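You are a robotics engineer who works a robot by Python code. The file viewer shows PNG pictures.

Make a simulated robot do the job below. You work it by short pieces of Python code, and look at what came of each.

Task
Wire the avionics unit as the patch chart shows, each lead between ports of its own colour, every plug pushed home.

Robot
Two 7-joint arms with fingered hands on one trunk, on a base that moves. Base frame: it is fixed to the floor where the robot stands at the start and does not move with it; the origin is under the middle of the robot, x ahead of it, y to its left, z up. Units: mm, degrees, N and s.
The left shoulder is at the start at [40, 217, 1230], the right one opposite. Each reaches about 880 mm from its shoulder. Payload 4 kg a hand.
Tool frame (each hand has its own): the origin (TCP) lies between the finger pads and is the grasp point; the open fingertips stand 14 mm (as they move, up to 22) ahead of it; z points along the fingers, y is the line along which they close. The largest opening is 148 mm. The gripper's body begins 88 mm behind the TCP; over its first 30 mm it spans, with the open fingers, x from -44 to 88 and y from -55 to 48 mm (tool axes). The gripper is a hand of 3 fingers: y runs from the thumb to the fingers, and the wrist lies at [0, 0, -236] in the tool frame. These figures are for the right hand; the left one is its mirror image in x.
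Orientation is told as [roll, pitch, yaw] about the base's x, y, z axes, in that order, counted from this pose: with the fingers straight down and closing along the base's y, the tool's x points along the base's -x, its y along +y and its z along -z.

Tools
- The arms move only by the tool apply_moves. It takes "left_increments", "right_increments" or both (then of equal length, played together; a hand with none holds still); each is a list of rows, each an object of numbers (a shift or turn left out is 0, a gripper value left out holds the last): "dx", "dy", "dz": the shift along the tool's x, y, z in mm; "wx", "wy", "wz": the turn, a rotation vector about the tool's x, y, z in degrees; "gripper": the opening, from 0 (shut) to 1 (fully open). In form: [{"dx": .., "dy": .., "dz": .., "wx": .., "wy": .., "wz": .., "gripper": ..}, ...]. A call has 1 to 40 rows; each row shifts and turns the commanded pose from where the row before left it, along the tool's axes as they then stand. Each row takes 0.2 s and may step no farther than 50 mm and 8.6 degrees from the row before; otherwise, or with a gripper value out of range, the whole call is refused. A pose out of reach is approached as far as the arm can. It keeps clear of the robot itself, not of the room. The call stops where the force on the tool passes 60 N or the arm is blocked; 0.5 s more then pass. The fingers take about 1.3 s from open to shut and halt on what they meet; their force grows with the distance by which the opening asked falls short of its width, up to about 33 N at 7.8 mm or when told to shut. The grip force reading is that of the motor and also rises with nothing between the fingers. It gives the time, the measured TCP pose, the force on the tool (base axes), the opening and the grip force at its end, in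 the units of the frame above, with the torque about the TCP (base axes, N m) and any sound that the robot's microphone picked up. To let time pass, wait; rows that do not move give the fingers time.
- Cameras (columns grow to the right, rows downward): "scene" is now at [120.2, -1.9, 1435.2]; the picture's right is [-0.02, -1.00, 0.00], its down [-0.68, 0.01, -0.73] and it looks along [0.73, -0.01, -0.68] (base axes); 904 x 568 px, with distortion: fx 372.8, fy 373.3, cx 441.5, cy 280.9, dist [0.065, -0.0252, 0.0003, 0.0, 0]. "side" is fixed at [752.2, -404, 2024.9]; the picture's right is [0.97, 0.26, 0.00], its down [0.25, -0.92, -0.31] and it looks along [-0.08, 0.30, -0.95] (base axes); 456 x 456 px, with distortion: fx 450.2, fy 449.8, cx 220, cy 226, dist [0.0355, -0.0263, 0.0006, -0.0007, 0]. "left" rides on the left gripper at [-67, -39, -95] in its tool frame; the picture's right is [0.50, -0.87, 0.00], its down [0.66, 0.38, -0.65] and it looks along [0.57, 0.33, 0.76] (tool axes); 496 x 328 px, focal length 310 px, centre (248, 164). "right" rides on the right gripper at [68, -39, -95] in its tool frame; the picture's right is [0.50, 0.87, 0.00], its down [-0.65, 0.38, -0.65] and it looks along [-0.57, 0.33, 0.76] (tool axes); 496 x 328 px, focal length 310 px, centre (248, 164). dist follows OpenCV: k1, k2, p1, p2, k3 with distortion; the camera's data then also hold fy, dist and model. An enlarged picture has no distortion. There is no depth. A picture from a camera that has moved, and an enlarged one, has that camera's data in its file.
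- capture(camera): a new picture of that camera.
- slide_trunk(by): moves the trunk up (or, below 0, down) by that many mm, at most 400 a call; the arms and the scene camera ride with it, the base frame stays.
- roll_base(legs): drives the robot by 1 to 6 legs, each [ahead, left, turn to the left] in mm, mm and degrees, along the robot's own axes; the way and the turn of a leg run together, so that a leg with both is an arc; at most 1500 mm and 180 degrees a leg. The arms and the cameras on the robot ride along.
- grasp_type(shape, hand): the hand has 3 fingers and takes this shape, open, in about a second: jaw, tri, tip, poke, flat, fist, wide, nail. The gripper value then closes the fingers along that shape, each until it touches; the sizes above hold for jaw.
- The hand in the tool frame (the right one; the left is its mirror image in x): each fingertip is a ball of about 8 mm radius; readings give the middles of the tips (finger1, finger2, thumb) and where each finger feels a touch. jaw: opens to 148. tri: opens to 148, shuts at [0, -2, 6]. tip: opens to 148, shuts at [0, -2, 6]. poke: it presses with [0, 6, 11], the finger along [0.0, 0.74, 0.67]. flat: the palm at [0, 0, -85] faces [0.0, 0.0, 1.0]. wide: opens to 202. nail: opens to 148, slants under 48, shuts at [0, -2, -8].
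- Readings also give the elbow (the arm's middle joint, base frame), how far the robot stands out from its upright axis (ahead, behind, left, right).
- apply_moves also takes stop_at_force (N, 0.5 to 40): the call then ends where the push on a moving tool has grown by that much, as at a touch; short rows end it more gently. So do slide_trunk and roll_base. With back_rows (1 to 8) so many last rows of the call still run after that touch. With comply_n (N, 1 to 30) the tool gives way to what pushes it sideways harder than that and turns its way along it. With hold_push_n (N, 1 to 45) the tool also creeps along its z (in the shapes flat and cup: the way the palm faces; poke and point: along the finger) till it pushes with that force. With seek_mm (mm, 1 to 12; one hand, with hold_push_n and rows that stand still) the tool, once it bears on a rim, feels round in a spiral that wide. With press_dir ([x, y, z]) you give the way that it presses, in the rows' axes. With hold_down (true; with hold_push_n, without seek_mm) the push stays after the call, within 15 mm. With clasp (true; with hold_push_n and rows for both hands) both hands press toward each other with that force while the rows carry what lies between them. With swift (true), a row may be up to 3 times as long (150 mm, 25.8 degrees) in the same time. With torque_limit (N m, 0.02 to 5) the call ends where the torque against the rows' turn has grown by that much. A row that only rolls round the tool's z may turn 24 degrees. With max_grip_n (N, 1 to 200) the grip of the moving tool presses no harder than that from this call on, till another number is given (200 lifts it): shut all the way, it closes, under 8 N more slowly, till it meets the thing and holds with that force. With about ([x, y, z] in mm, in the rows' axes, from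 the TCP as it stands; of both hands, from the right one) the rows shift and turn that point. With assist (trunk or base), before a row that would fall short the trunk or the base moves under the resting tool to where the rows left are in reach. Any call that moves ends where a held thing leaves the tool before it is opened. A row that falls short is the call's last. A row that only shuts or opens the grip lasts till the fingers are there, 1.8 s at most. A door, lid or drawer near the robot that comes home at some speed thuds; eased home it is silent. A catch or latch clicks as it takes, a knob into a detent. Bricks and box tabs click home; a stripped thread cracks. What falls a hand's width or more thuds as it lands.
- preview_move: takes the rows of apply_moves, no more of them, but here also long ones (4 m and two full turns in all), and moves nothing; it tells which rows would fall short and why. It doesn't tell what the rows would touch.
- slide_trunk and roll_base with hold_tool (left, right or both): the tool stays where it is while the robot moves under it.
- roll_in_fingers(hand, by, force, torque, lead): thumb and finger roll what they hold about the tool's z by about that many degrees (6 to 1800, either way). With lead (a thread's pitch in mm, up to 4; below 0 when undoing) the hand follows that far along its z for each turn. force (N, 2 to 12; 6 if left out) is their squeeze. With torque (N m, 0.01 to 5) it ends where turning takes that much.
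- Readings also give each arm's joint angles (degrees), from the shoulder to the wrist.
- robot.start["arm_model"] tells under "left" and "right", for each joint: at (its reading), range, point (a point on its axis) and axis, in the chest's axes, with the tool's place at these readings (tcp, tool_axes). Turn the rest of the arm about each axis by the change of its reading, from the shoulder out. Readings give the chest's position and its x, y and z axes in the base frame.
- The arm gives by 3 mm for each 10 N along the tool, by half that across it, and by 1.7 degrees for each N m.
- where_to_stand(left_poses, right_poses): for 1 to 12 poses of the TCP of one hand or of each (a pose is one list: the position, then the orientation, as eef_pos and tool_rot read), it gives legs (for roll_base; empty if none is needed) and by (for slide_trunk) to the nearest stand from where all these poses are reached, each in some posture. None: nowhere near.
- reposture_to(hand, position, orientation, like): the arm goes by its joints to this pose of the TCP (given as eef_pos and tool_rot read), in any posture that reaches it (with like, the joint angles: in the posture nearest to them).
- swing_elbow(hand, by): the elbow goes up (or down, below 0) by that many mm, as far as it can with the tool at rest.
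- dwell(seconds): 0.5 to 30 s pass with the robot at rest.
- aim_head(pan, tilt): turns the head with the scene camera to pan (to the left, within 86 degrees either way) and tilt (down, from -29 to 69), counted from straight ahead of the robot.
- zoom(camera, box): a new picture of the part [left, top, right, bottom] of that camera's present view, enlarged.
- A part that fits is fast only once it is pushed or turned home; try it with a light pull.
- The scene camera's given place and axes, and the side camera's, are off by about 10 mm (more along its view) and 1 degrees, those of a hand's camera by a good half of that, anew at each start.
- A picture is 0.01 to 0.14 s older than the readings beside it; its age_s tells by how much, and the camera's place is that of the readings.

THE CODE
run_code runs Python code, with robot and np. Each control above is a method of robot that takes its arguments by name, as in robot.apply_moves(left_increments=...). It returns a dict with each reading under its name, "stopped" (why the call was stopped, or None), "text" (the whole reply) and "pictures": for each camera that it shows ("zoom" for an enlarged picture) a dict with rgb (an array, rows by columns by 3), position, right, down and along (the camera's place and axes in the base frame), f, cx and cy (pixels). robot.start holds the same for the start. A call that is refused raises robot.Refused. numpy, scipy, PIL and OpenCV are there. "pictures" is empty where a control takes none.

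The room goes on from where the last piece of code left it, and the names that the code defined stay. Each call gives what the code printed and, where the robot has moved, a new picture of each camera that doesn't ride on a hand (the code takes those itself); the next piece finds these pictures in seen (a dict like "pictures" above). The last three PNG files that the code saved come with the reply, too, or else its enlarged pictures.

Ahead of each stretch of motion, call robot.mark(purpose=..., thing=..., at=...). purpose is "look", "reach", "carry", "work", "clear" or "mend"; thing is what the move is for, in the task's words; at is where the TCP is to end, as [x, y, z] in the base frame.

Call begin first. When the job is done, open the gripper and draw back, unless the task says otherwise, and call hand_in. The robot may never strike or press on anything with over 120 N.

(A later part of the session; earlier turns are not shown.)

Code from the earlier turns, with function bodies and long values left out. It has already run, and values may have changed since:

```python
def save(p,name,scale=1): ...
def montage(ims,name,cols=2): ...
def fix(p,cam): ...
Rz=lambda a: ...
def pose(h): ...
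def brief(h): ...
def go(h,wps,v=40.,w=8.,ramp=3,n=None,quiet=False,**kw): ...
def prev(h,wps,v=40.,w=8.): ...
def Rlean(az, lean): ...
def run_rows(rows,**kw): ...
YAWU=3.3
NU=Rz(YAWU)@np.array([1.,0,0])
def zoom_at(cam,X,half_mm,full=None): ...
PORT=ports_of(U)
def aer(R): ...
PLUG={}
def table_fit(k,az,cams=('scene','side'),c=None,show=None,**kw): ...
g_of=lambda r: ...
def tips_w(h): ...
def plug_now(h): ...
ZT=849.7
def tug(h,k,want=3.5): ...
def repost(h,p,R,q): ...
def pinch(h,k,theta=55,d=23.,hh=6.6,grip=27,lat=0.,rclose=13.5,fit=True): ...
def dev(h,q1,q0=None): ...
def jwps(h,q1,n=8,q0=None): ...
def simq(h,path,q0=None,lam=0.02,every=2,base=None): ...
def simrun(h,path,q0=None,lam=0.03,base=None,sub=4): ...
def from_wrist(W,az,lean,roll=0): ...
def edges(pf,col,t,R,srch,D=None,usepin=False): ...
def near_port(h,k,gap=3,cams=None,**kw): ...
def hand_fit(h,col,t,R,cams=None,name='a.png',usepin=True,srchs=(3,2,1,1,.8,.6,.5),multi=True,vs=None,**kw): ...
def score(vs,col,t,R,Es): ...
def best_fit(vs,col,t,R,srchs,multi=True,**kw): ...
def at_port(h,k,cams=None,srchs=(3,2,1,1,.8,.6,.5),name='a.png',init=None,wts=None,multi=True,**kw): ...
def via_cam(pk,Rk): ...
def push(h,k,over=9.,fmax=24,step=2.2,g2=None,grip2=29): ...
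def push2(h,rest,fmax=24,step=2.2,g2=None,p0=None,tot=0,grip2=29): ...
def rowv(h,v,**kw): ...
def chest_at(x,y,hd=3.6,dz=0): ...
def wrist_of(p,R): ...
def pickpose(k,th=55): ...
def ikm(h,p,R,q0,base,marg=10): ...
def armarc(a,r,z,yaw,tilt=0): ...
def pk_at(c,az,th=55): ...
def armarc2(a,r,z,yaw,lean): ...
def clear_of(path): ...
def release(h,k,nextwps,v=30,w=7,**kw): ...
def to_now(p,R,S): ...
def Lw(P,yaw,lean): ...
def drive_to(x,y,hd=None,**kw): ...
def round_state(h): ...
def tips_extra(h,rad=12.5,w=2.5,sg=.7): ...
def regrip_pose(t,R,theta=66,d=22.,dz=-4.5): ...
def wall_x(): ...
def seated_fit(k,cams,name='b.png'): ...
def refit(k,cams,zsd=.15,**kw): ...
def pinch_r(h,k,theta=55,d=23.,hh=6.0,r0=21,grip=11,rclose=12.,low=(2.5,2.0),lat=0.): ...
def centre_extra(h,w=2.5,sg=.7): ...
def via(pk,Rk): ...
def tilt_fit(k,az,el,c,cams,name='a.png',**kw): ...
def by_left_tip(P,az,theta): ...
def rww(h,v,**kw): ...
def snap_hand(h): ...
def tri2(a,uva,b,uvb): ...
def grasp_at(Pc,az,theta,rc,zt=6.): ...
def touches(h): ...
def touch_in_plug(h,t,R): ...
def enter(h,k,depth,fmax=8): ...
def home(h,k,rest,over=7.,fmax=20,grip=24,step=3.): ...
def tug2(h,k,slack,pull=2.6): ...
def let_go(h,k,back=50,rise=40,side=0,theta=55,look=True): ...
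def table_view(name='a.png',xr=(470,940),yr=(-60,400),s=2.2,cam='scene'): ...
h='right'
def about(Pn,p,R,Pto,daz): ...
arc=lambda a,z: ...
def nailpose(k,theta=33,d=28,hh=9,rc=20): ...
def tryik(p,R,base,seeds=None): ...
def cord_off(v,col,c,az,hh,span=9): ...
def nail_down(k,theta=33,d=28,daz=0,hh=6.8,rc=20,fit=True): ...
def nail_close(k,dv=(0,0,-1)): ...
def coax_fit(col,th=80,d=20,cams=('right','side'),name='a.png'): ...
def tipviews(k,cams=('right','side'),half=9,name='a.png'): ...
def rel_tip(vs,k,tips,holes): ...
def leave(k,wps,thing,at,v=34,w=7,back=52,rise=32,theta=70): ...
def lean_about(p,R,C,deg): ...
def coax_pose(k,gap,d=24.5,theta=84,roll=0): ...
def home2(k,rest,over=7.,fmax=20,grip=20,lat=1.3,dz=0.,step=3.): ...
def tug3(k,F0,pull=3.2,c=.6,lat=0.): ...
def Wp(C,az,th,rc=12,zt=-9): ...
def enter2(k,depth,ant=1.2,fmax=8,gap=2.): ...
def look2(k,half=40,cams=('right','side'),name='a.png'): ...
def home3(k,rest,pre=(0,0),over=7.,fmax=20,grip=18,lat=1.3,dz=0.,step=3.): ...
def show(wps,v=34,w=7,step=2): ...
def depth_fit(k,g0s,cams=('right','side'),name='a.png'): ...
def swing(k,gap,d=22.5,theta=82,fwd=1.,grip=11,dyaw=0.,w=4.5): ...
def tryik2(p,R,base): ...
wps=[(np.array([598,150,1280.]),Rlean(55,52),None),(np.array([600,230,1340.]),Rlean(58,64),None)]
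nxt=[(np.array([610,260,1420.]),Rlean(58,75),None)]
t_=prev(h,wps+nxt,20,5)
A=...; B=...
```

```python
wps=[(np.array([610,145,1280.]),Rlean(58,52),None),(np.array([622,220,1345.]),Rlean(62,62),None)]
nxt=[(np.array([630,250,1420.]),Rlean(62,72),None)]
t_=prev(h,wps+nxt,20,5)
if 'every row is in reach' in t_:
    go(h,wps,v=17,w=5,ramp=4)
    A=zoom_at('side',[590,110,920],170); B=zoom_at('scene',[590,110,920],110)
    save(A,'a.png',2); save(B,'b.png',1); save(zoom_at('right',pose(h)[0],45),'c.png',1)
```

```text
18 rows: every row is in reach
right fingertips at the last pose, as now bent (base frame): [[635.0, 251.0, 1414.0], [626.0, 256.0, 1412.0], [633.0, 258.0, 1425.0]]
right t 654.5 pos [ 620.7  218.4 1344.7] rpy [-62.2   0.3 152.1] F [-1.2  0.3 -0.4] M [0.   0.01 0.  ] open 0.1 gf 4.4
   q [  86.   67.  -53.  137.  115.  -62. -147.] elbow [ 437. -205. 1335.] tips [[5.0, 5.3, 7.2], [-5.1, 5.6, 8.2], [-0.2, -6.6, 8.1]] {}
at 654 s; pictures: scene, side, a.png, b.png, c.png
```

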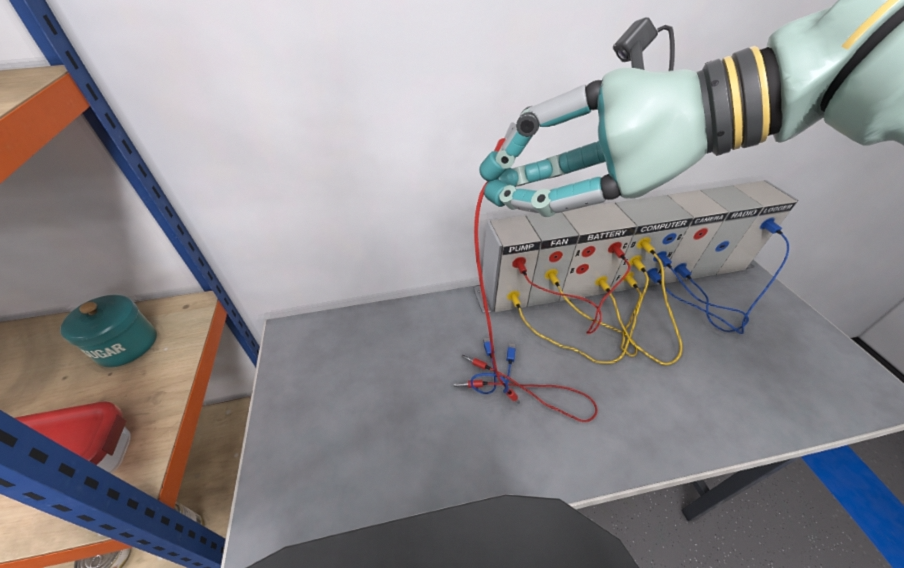

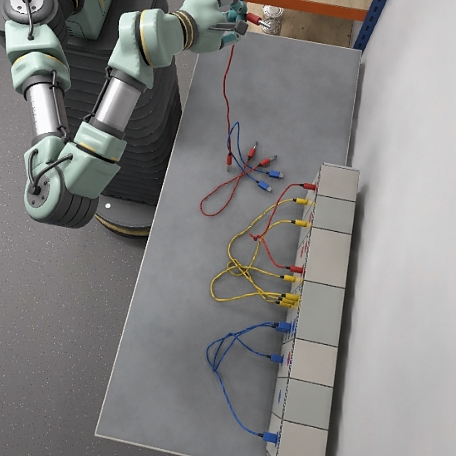

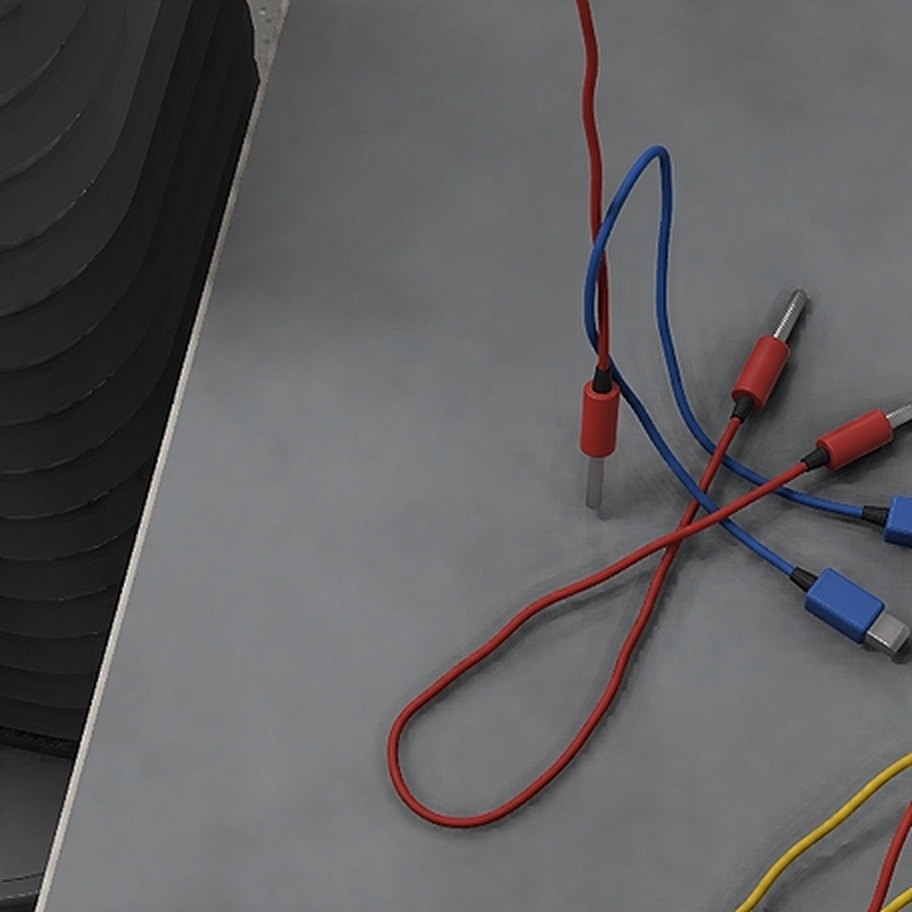

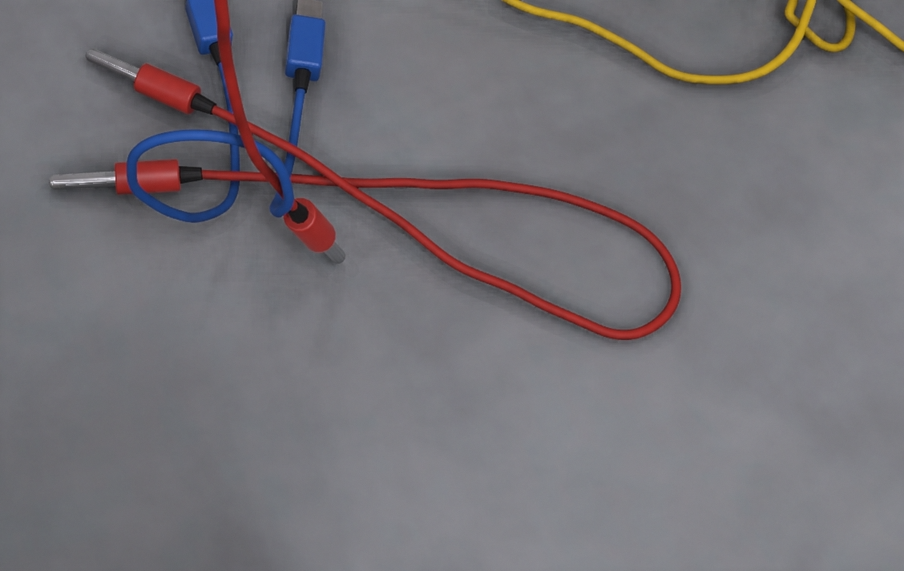

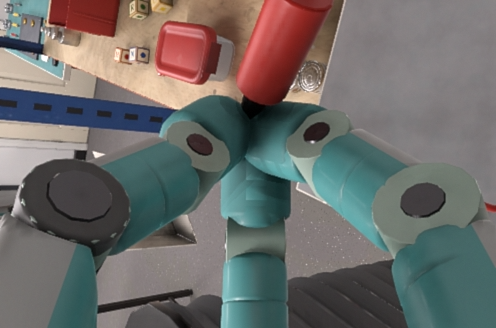

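```python
Af=fix(A,'side'); Bf=fix(B,'scene')
print('tip',tri2(Af,(297,254),Bf,(340,259)),'boot',tri2(Af,(301,185),Bf,(295,208)))
wps=[(np.array([625,185,1425.]),Rlean(58,68),None)]
nxt=[(np.array([640,120,1460.]),Rlean(50,72),None)]
t_=prev(h,wps+nxt,14,5)
if 'every row is in reach' in t_:
    go(h,wps,v=13,w=4,ramp=3)
    A=zoom_at('side',[640,140,920],150); B=zoom_at('scene',[640,140,920],100)
    save(A,'a.png',2); save(B,'b.png',1)
```

```text
tip (array([638.831, 132.338, 855.833]), np.float64(0.5145961042103597)) boot (array([633.02 , 160.351, 916.939]), np.float64(0.0012290764749035743))
15 rows: every row is in reach
right fingertips at the last pose, as now bent (base frame): [[647.0, 122.0, 1454.0], [640.0, 129.0, 1452.0], [646.0, 128.0, 1465.0]]
right t 656.9 pos [ 625.3  186.1 1425.8] rpy [-67.8  -0.2 148.1] F [-0.8 -0.3 -0.9] M [-0.02 -0.01  0.  ] open 0.1 gf 4.4
   q [  93.   70.  -48.  130.  124.  -66. -146.] elbow [ 422. -214. 1356.] tips [[5.0, 5.3, 7.2], [-5.1, 5.6, 8.2], [-0.2, -6.6, 8.1]] {}
at 659 s; pictures: scene, side, a.png, b.png
```

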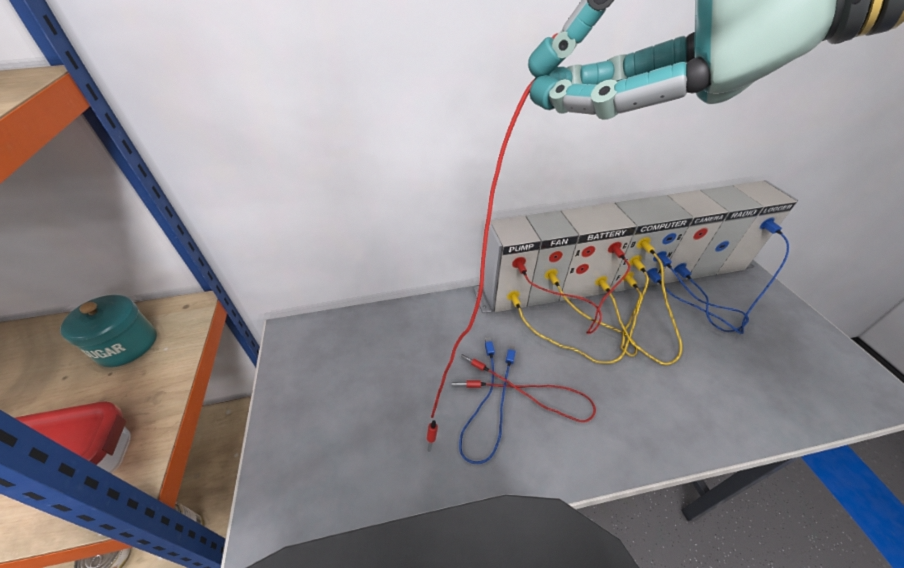

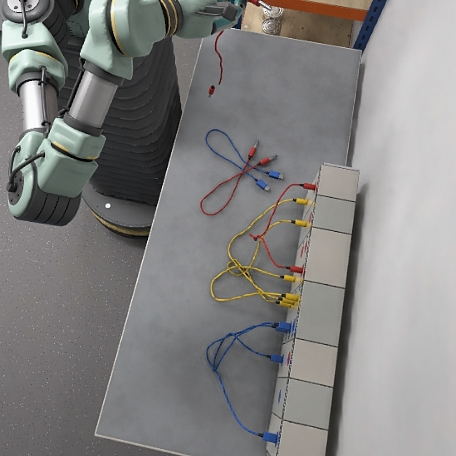

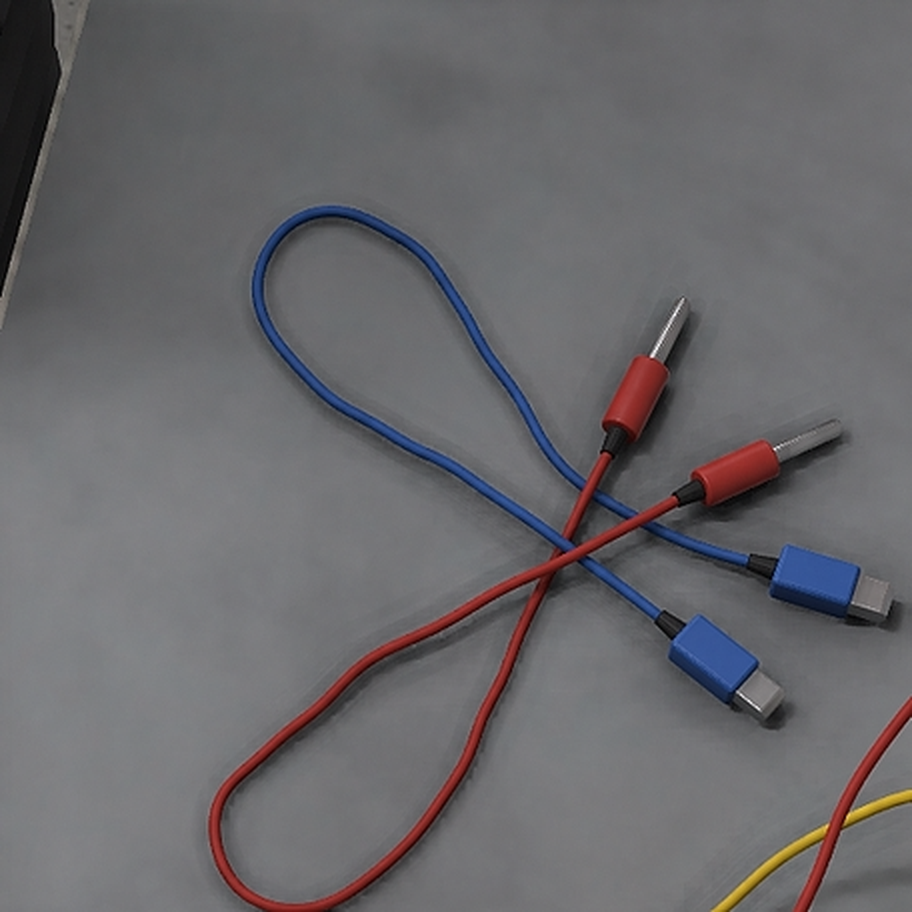

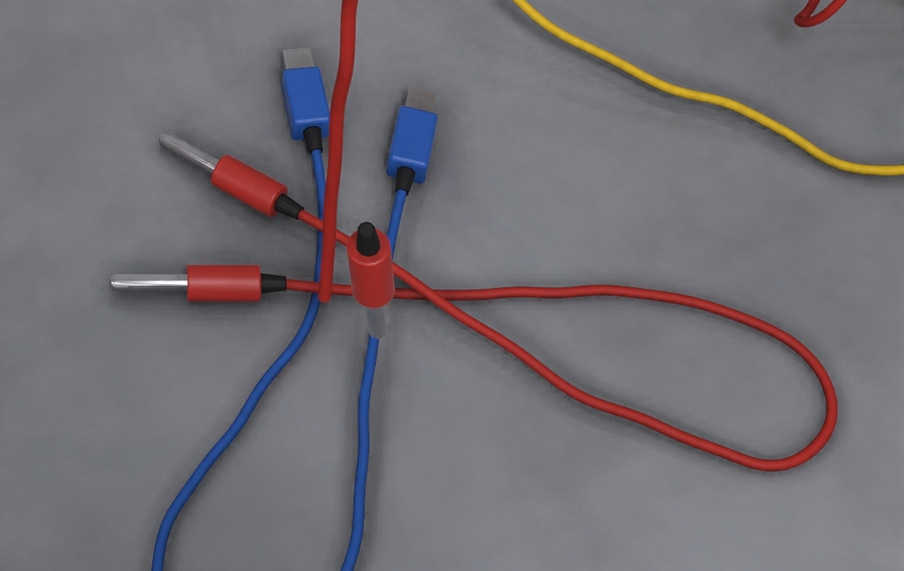

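```python
for ys,dz in ((200,92),(200,0),(170,92),(170,0)):
    base=chest_at(207,ys,2.8,dz); print('stand',ys,dz)
    for kk,th,dd in (('RAD',55,12),):
        print('  ',kk,th,tryik2(PORT[kk]-dd*NU,Rlean(YAWU,th),base)[:1])
    for C,az in (([780,300,857],0),([760,300,857],30),([700,330,857],-20)):
        print('  ',C,az,tryik2(*grasp_at(C,az,33,20,-8),base)[:1])
```

```text
stand 200 92
   RAD 55 [(14, [51, 43, -6, 16, -108, 50, -84])]
   [780, 300, 857] 0 [(20, [57, -3, -90, 64, 50, -83, -74])]
   [760, 300, 857] 30 [(30, [57, 7, -90, 76, 50, -67, -106])]
   [700, 330, 857] -20 [(12, [52, -11, -90, 66, 56, -110, -40])]
stand 200 0
   RAD 55 [(43, [66, 64, -81, 45, -57, 30, -56])]
   [780, 300, 857] 0 [(24, [67, 1, -90, 77, 64, -97, -66])]
   [760, 300, 857] 30 [(33, [67, 10, -90, 88, 61, -78, -99])]
   [700, 330, 857] -20 [(14, [63, -9, -90, 79, 76, -125, -27])]
stand 170 92
   RAD 55 [(37, [65, 56, -103, 39, -3, 22, -91])]
   [780, 300, 857] 0 [(15, [57, -8, -90, 57, 49, -81, -75])]
   [760, 300, 857] 30 [(25, [57, 2, -90, 71, 50, -66, -107])]
   [700, 330, 857] -20 [(6, [52, -17, -90, 58, 55, -106, -43])]
stand 170 0
   RAD 55 [(54, [64, 66, -79, 56, -71, 25, -38])]
   [780, 300, 857] 0 [(19, [67, -4, -90, 71, 63, -95, -67])]
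   [760, 300, 857] 30 [(28, [67, 5, -90, 83, 61, -78, -99])]
   [700, 330, 857] -20 [(9, [63, -14, -90, 72, 74, -122, -30])]
at 659 s; pictures: none, as the robot has not moved
```

```python
W=lambda x,y,z,az,th:(np.array([x,y,z],float),Rlean(az,th),None)
wps=[W(730,340,1415,52,62),W(775,425,1355,50,55),W(700,440,1292,52,40),W(580,440,1190,58,12),W(525,370,1090,66,0),W(560,288,990,76,0),W(660,275,908,84,0),W(708,283,872,86,0)]
prev(h,wps,22,5); show(wps,22,5,4)
```

```text
26 rows: every row is in reach
right fingertips at the last pose, as now bent (base frame): [[714.0, 278.0, 865.0], [704.0, 278.0, 864.0], [710.0, 290.0, 864.0]]
[  93.   68.  -49.  130.  123.  -66. -145.] 0.0 [ 426. -207. 1356.]
[  97.   55.  -55.  126.  109.  -69. -132.] 0.0 [ 495. -157. 1372.]
[ 100.   40.  -62.  117.  100.  -74. -124.] 0.0 [ 554.  -86. 1392.]
[  99.   28.  -67.  107.   94.  -76. -121.] 0.0 [ 591.  -13. 1395.]
[  99.   20.  -74.  103.   96.  -80. -117.] 0.0 [ 605.   33. 1394.]
[ 104.   17.  -80.  109.  107.  -86. -108.] 0.0 [ 604.   55. 1419.]
[ 107.   10.  -87.  110.  120.  -91. -104.] 0.0 [ 604.   96. 1437.]
[ 105.    5.  -93.  113.  126.  -93. -102.] 0.0 [ 608.  134. 1424.]
[ 100.    7.  -99.  121.  123.  -94. -102.] 0.0 [ 616.  118. 1389.]
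[  91.   16. -103.  126.  112.  -95. -109.] 0.0 [ 617.   58. 1328.]
[  81.   24. -104.  120.  103.  -95. -128.] 0.0 [ 601.   12. 1266.]
[  74.   24. -101.  102.   99.  -92. -151.] 0.0 [ 591.   11. 1227.]
[  69.   19.  -97.   83.   97.  -88. -170.] 0.0 [ 589.   42. 1197.]
[  69.   18.  -97.   81.   97.  -88. -171.] 0.0
at 663 s; pictures: scene, side
```

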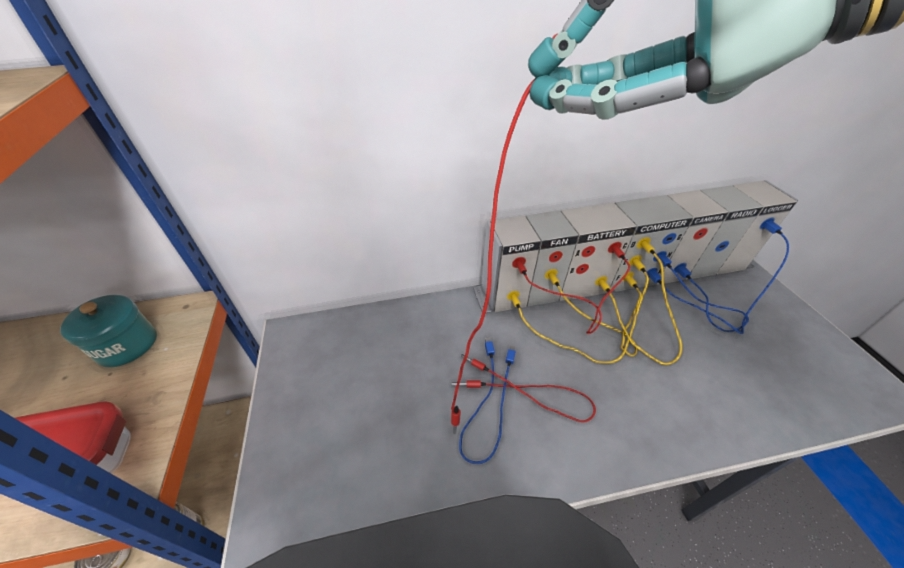

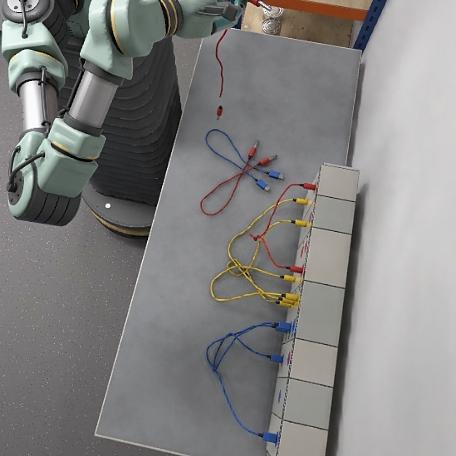

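```python
robot.mark(purpose='carry',thing='near red lead, laid out on the clear left side',at=[708,283,870])
wps=[W(730,340,1412,52,62),W(775,425,1350,50,55),W(700,440,1290,52,40),W(580,440,1190,58,12),W(525,370,1090,64,0)]
go(h,wps,v=24,w=5,ramp=4)
table_view('a.png',xr=(430,940),yr=(60,660),s=1.6,cam='scene'); table_view('b.png',xr=(430,940),yr=(60,660),s=1.6,cam='side')
```

```text
right t 670.1 pos [ 525.2  369.9 1090.4] rpy [ -0.1   0.3 153.9] F [ 0.6 -0.3  0. ] M [-0.01  0.    0.01] open 0.1 gf 4.5
   q [ 102.    8. -100.  124.  122.  -91. -100.] elbow [ 617.  113. 1388.] tips [[5.0, 5.3, 7.2], [-5.1, 5.6, 8.2], [-0.2, -6.6, 8.1]] {}
at 671 s; pictures: scene, side, a.png, b.png
```

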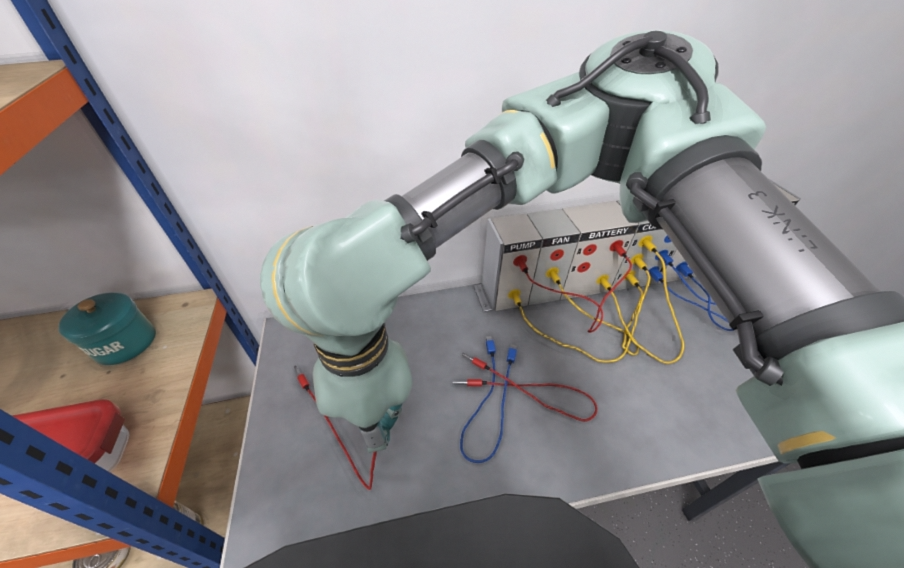

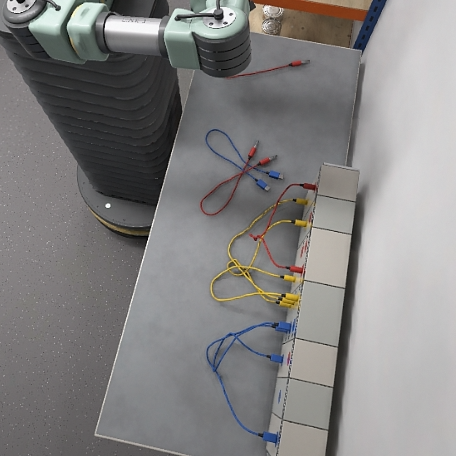

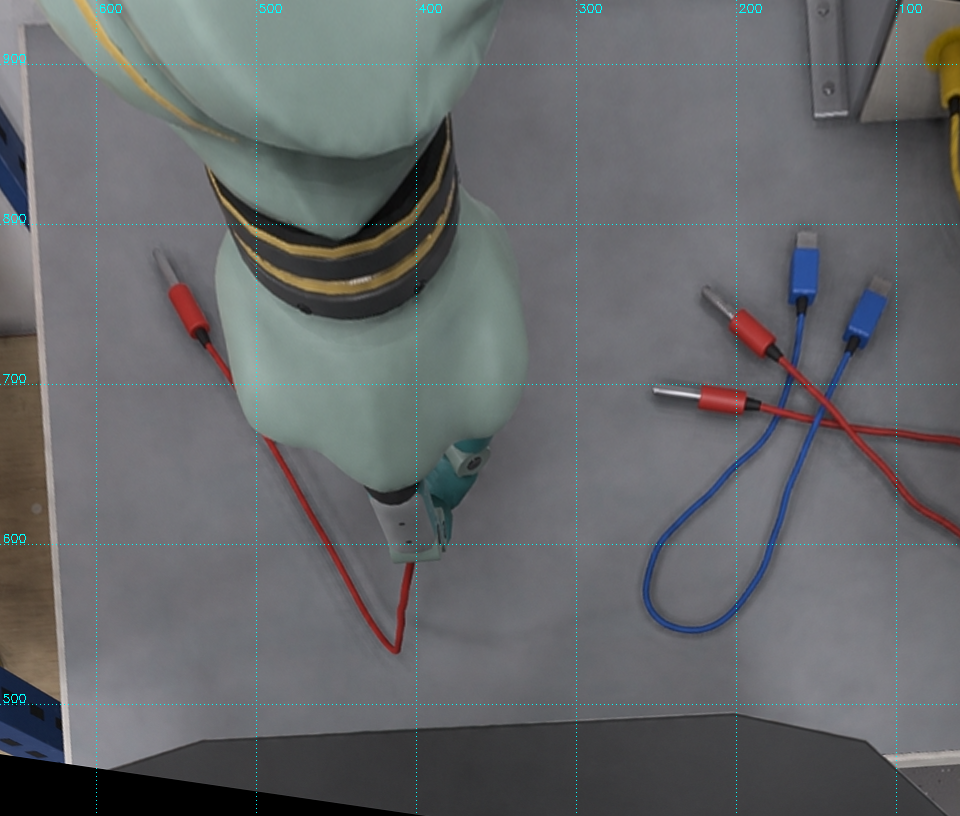

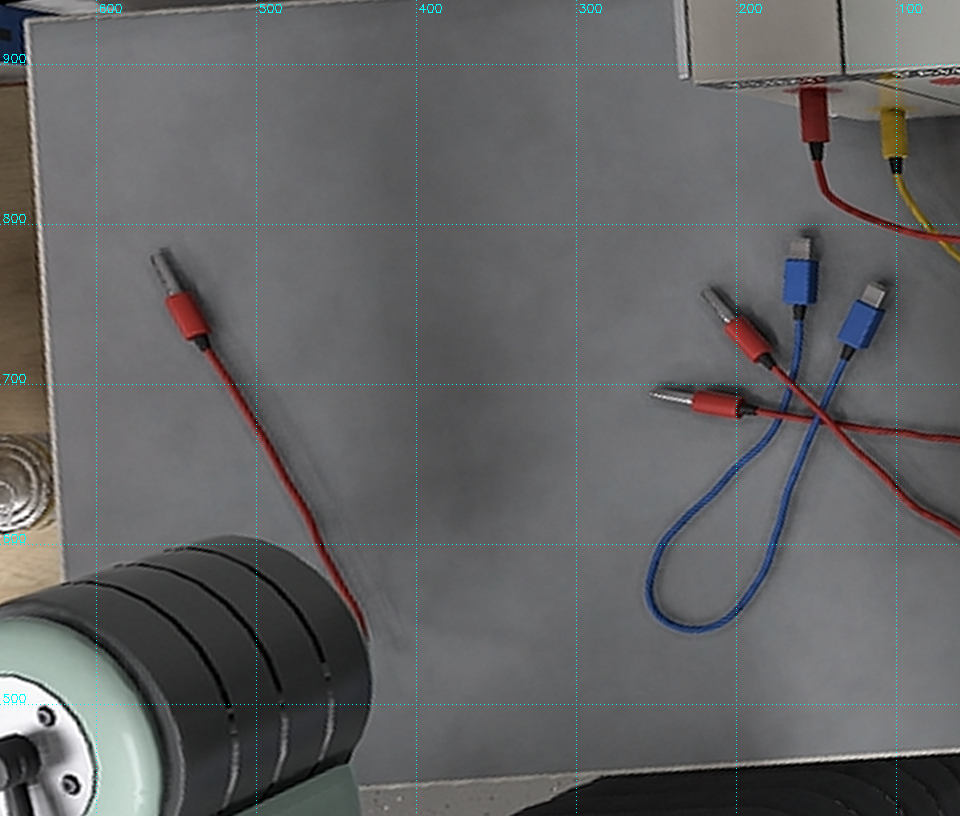

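```python
wps=[W(570,322,990,72,0),W(665,305,908,76,0),W(722,308,878,77,0),W(726,309,867.5,77,0)]
t_=prev(h,wps,22,5)
if 'every row is in reach' in t_:
    go(h,wps,v=22,w=5,ramp=4)
    p,R=pose(h); montage([zoom_at('right',p,45)['rgb'],zoom_at('side',p,90)['rgb']],'a.png',2)
    table_view('b.png',xr=(430,940),yr=(60,660),s=1.6,cam='side')
```

```text
18 rows: every row is in reach
right fingertips at the last pose, as now bent (base frame): [[731.0, 305.0, 859.0], [721.0, 306.0, 858.0], [729.0, 317.0, 858.0]]
right t 675.0 pos [727.3 309.4 866.6] rpy [ -0.1   0.  167.3] F [-0.5 -0.3  0.8] M [-0.01  0.02  0.  ] open 0.1 gf 4.6
   q [  71.   14.  -99.   75.   99.  -85. -164.] elbow [ 600.   75. 1199.] tips [[5.0, 4.1, 7.0], [-5.5, 4.8, 7.7], [-0.2, -6.6, 8.1]] {'right_touch': [None, None, [2.6, -7.5, 12.8]]}
at 675 s; pictures: scene, side, a.png, b.png
```

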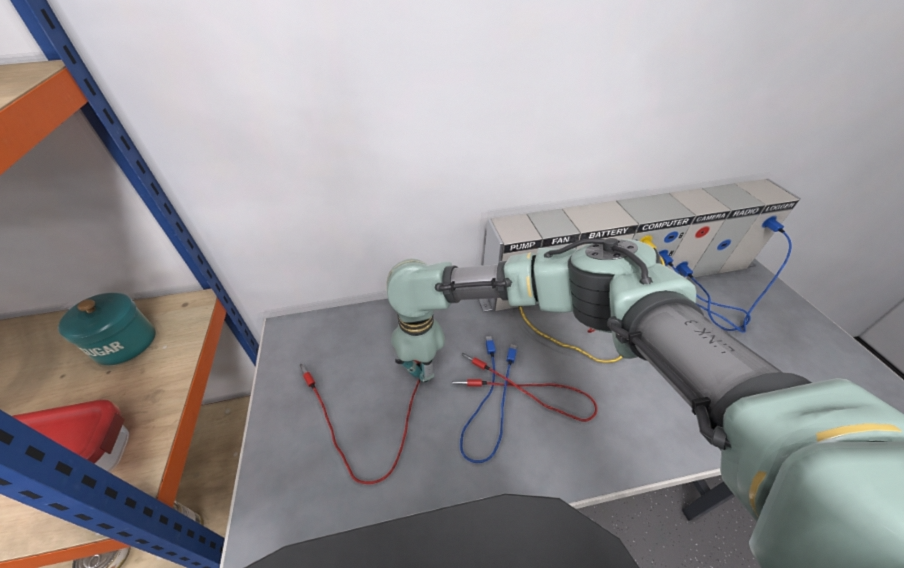

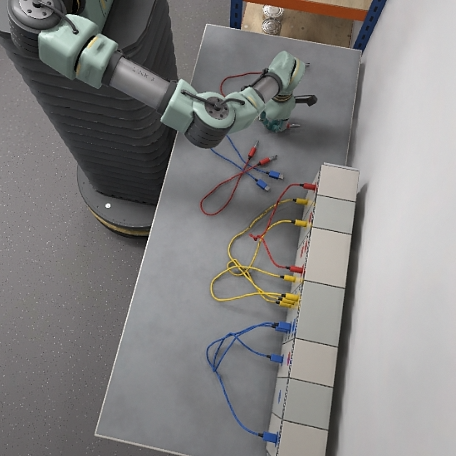

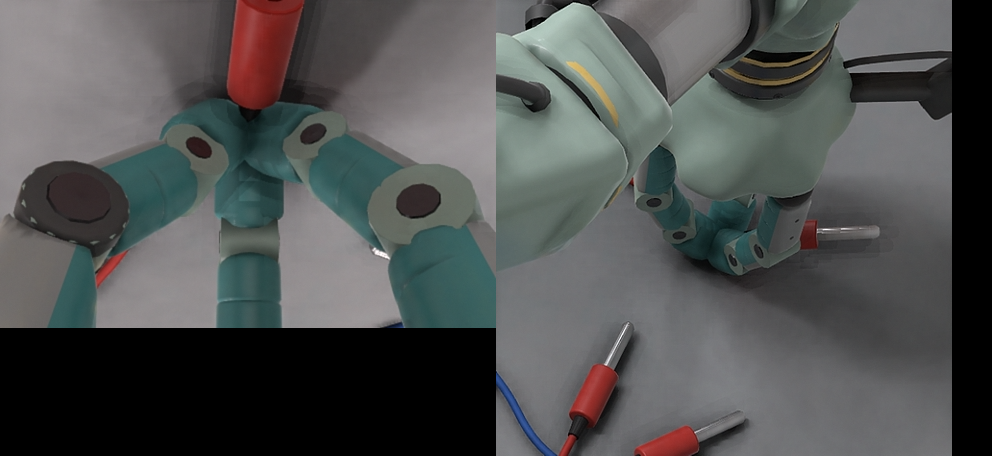

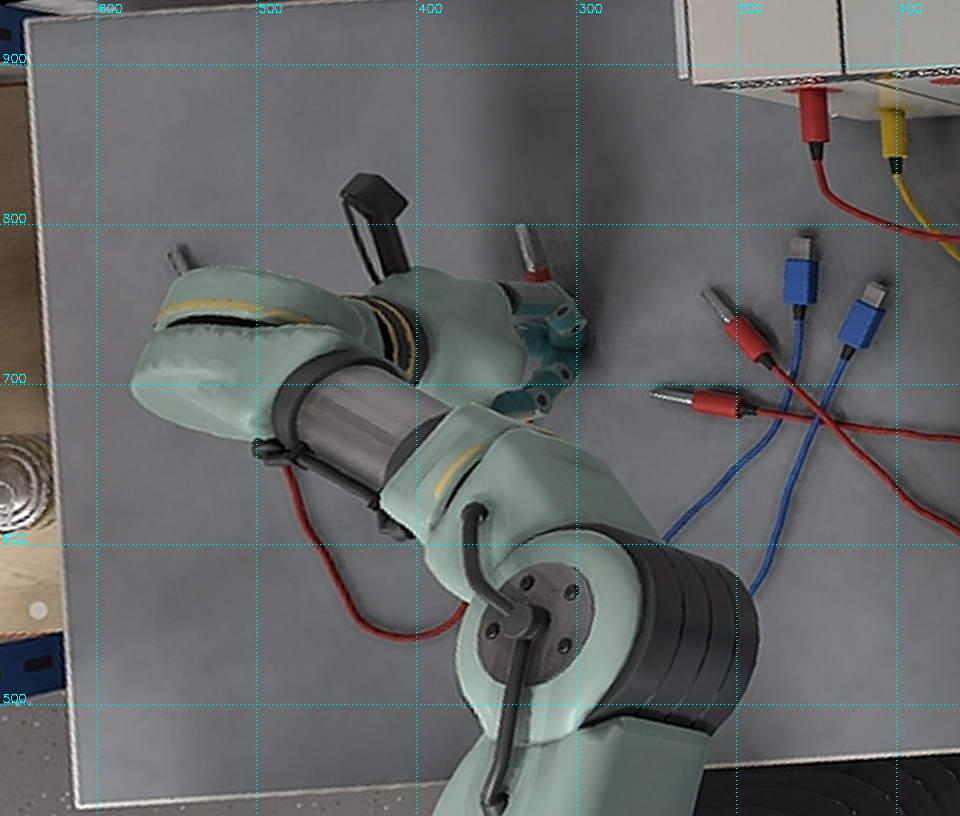

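```python
ims=table_fit('R2a',48,('side','scene'),c=[730,191,ZT+7],usepin=True); t,R=PLUG['R2a']; az=aer(R)[0]; u=Rz(az)[:,0]
Pa=t-4*u; Pa[2]=ZT+9.3; Ra=Rlean(az-90,0); gp=Pa-Ra@[0,-6,6]; print(gp.round(1))
p,R0=pose(h)
wps=[(p+[0,-2,22],R0,g_of(19)),W(735,255,925,25,0),(gp+[0,0,32],Ra,g_of(24))]
lift=[(gp,Ra,None),(gp+[-6,-8,40],Ra,None),W(690,110,1030,-35,15),W(680,30,1220,-22,45),W(680,-50,1420,-10,68)]
t_=prev(h,wps+lift,30,8)
if 'every row is in reach' in t_:
    robot.mark(purpose='clear',thing='near red lead',at=(p+[0,0,22]).round().tolist())
    run_rows({h:[dict(dx=0.,gripper=g_of(19))]})
    robot.mark(purpose='reach',thing='top plug of the other red lead',at=gp.round().tolist())
    go(h,wps,v=24,w=8,ramp=3)
    ims=refit('R2a',(h,),usepin=True,zsd=.3); montage(ims,'a.png',1)
    table_view('b.png',xr=(650,830),yr=(90,270),s=5,cam='right')
```

```text
fit t [738.45 200.95 858.73] az/el/roll [47.51 -0.    0.  ] n [(101, 25, 10), (147, 51, 51)] rms 0.45 sd [0.08 0.08 0.14 0.01 0.01 0.18] {}
[731.3 202.1 865. ]
22 rows: right hand would fall short: row 18 (row 18: joint 4 at its end (1 is at the shoulder); short by 9.0 mm and 2.0 degrees; another posture of the arm reaches the last pose; with assist the robot looks for a place from which the rows are in reach)
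right fingertips at the last pose, as now bent (base frame): [[683.0, -55.0, 1413.0], [685.0, -45.0, 1412.0], [689.0, -51.0, 1422.0]]
at 675 s; pictures: scene, side, 2587_zoom.png, 2589_zoom.png
```

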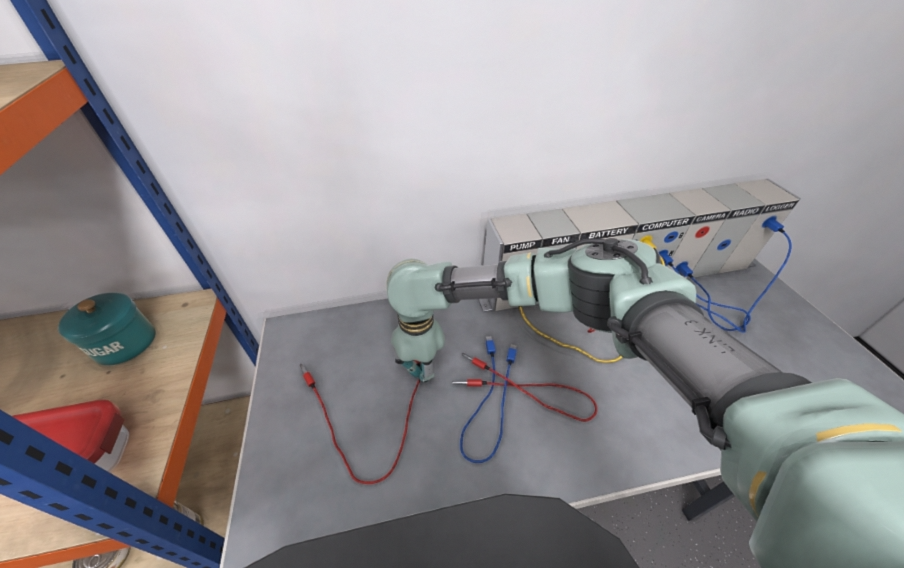

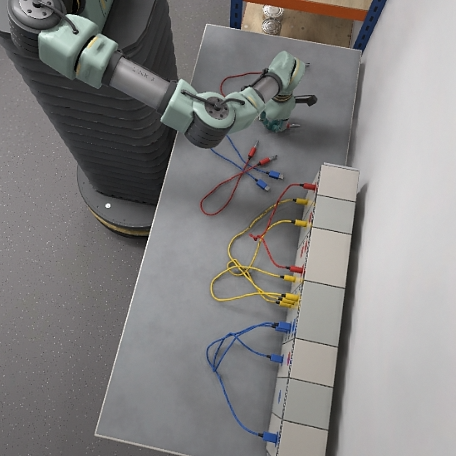

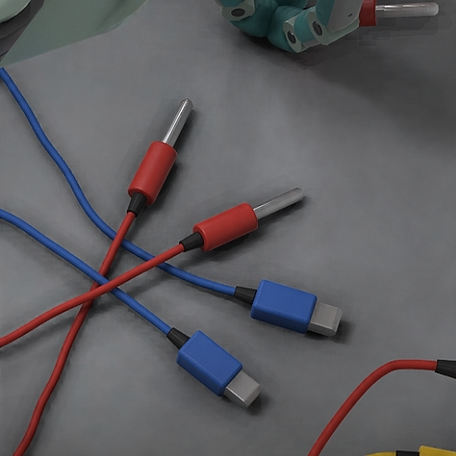

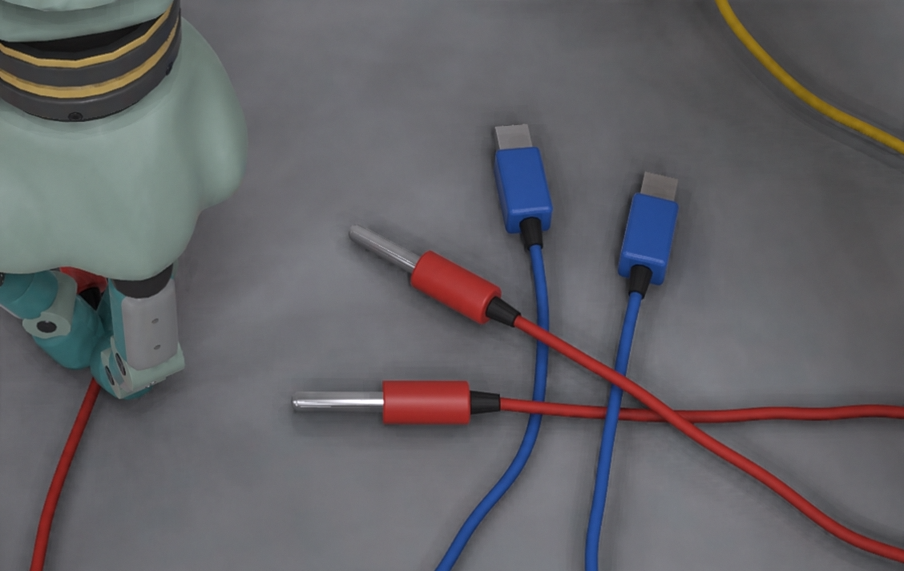

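```python
lift=[(gp,Ra,None),(gp+[-6,-8,40],Ra,None),W(690,110,1030,-30,10),W(680,20,1220,0,32),W(680,-50,1420,15,62)]
t_=prev(h,wps+lift,30,8)
if 'every row is in reach' in t_:
    robot.mark(purpose='clear',thing='near red lead',at=(p+[0,0,22]).round().tolist())
    run_rows({h:[dict(dx=0.,gripper=g_of(19))]})
    robot.mark(purpose='reach',thing='top plug of the other red lead',at=gp.round().tolist())
    go(h,wps,v=24,w=8,ramp=3)
    ims=refit('R2a',(h,),usepin=True,zsd=.3); montage(ims,'a.png',1)
    table_view('b.png',xr=(650,830),yr=(90,270),s=5,cam='right')
```

```text
22 rows: every row is in reach
right fingertips at the last pose, as now bent (base frame): [[685.0, -53.0, 1412.0], [682.0, -43.0, 1411.0], [689.0, -47.0, 1421.0]]
right t 680.9 pos [733.1 204.5 898. ] rpy [ 0.2  0.1 47.3] F [-0.1 -0.1 -1.4] M [ 0.01  0.04 -0.06] open 30.2 gf 0.0
   q [  80.   28. -110.   86.  104.  -77.  -51.] elbow [ 595.  -12. 1254.] tips [[20.1, 11.9, 6.2], [-20.3, 12.3, 5.9], [-0.2, -23.0, 6.5]] {}
fit t [739.89 200.1  858.15] az/el/roll [42.57 -0.    0.  ] n [(172, 30, 69)] rms 0.65 sd [0.12 0.06 0.21 0.01 0.01 0.09] {}
at 681 s; pictures: scene, side, a.png, b.png
```

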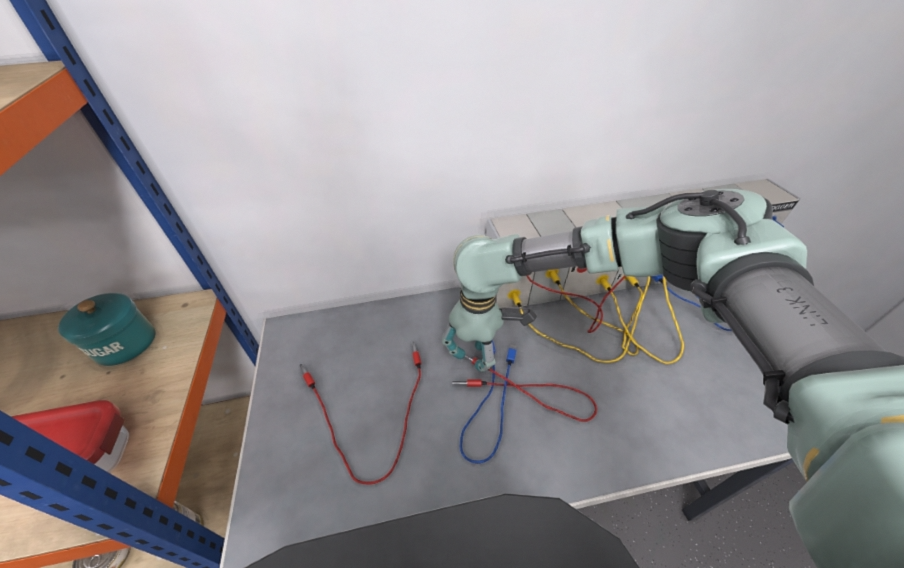

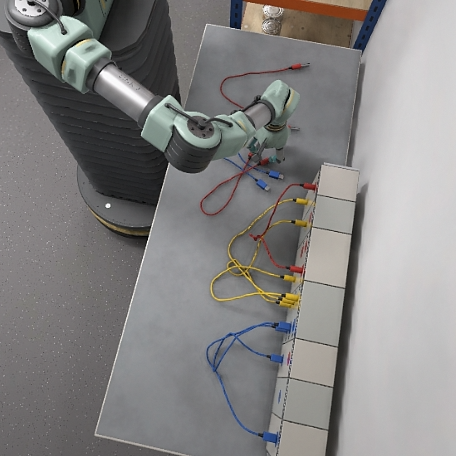

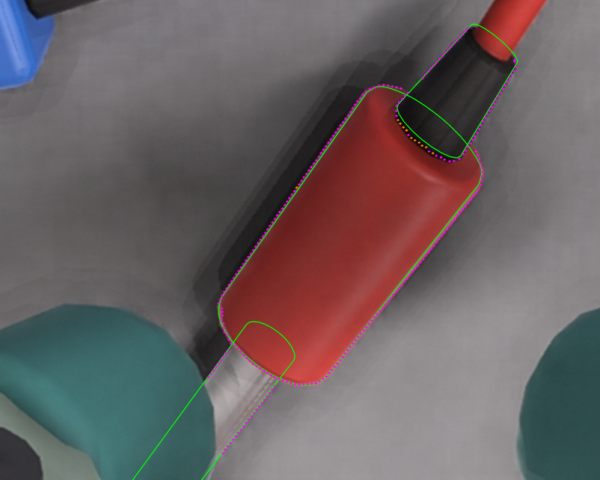

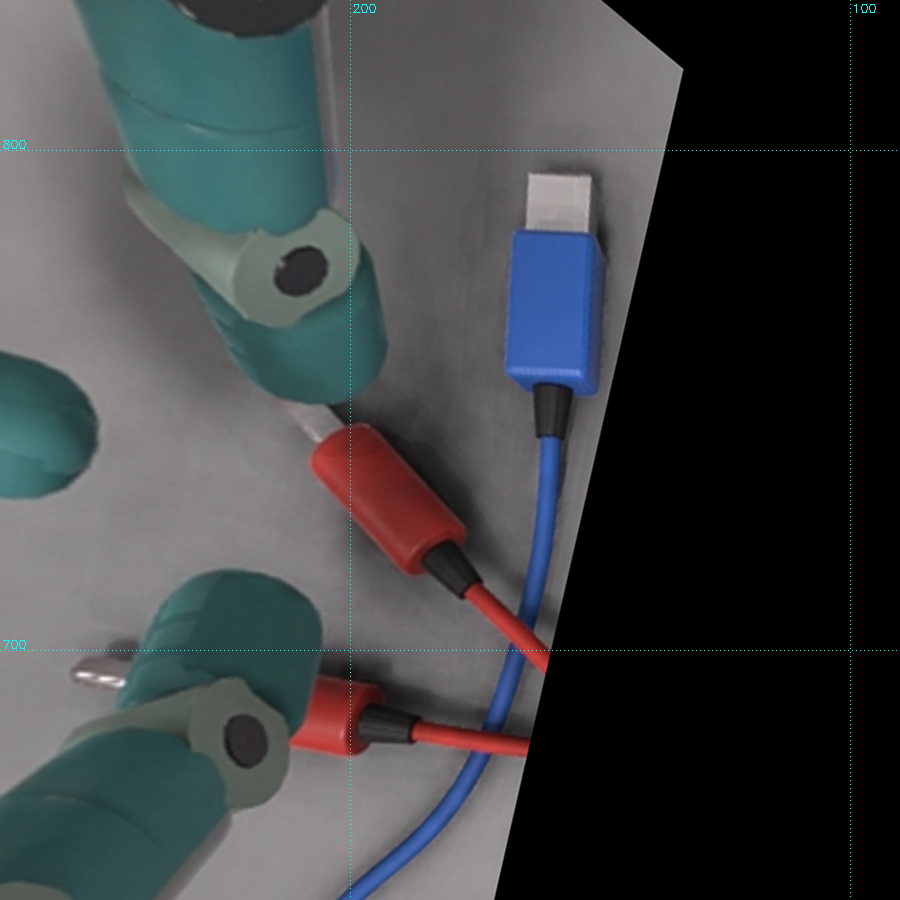

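```python
t,R=PLUG['R2a']; az=aer(R)[0]; u=Rz(az)[:,0]
Pa=t-5*u; Pa[2]=ZT+9.0; Ra=Rlean(az-90,0); gp=Pa-Ra@[0,-5.8,6]
go(h,[(gp+[0,0,12],Ra,None),(gp,Ra,None)],v=8,w=3,ramp=2); touches(h); print(((tips_w(h)-t)@R).round(1).tolist())
a=zoom_at('right',Pa,40)
run_rows({h:[dict(dx=0.,gripper=0.),dict(dx=0.)]},max_grip_n=10); brief(h); touches(h); touch_in_plug(h,t,R)
b=zoom_at('right',Pa,40)
montage([a['rgb'],b['rgb']],'a.png',2)
```

```text
right t 682.6 pos [728.7 200.6 863.9] rpy [ 0.   0.2 42.8] F [0.8 0.3 2.2] M [-0.05 -0.03  0.  ] open 30.5 gf 0.1
   q [  76.   27. -110.   83.  101.  -74.  -48.] elbow [ 591.   -5. 1234.] tips [[20.1, 11.9, 6.2], [-20.3, 12.3, 5.9], [-0.2, -23.0, 6.5]] {'right_touch': [None, None, [-0.1, -25.1, 15.3]]}
  tip [20.1, 11.9, 6.2] h 8.1 touch offset None
  tip [-20.3, 12.3, 5.9] h 8.2 touch offset None
  tip [-0.2, -23.0, 6.5] h 7.7 touch offset ([0.1, -2.1, 8.8], 'h', np.float64(-1.1))
[[-28.1, 19.8, -0.4], [12.3, 20.3, -0.2], [-7.6, -15.1, -0.8]]
right t 683.6 pos [729.9 202.  866.2] rpy [ 0.   0.1 42.8] F [0.8 1.4 3.1] M [ 0.09  0.   -0.02] open 15.2 gf 3.1
   q [  76.   27. -110.   83.  101.  -74.  -48.] elbow [ 592.   -6. 1235.] tips [[15.7, 8.4, 5.7], [-11.3, 6.4, 6.6], [-0.3, -17.5, 5.4]] {'right_touch': [None, [-11.0, 4.3, 13.8], [1.0, -9.6, 7.7]]}
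  tip [15.7, 8.4, 5.7] h 10.8 touch offset None
  tip [-11.3, 6.4, 6.6] h 9.9 touch offset ([0.3, -2.1, 7.2], 'h', np.float64(2.7))
  tip [-0.3, -17.5, 5.4] h 11.1 touch offset ([1.3, 7.9, 2.3], 'h', np.float64(8.8))
touch in plug frame [None, [4.9, 12.5, -5.8], [-7.0, -1.4, 0.3]]
at 684 s; pictures: scene, side, a.png
```

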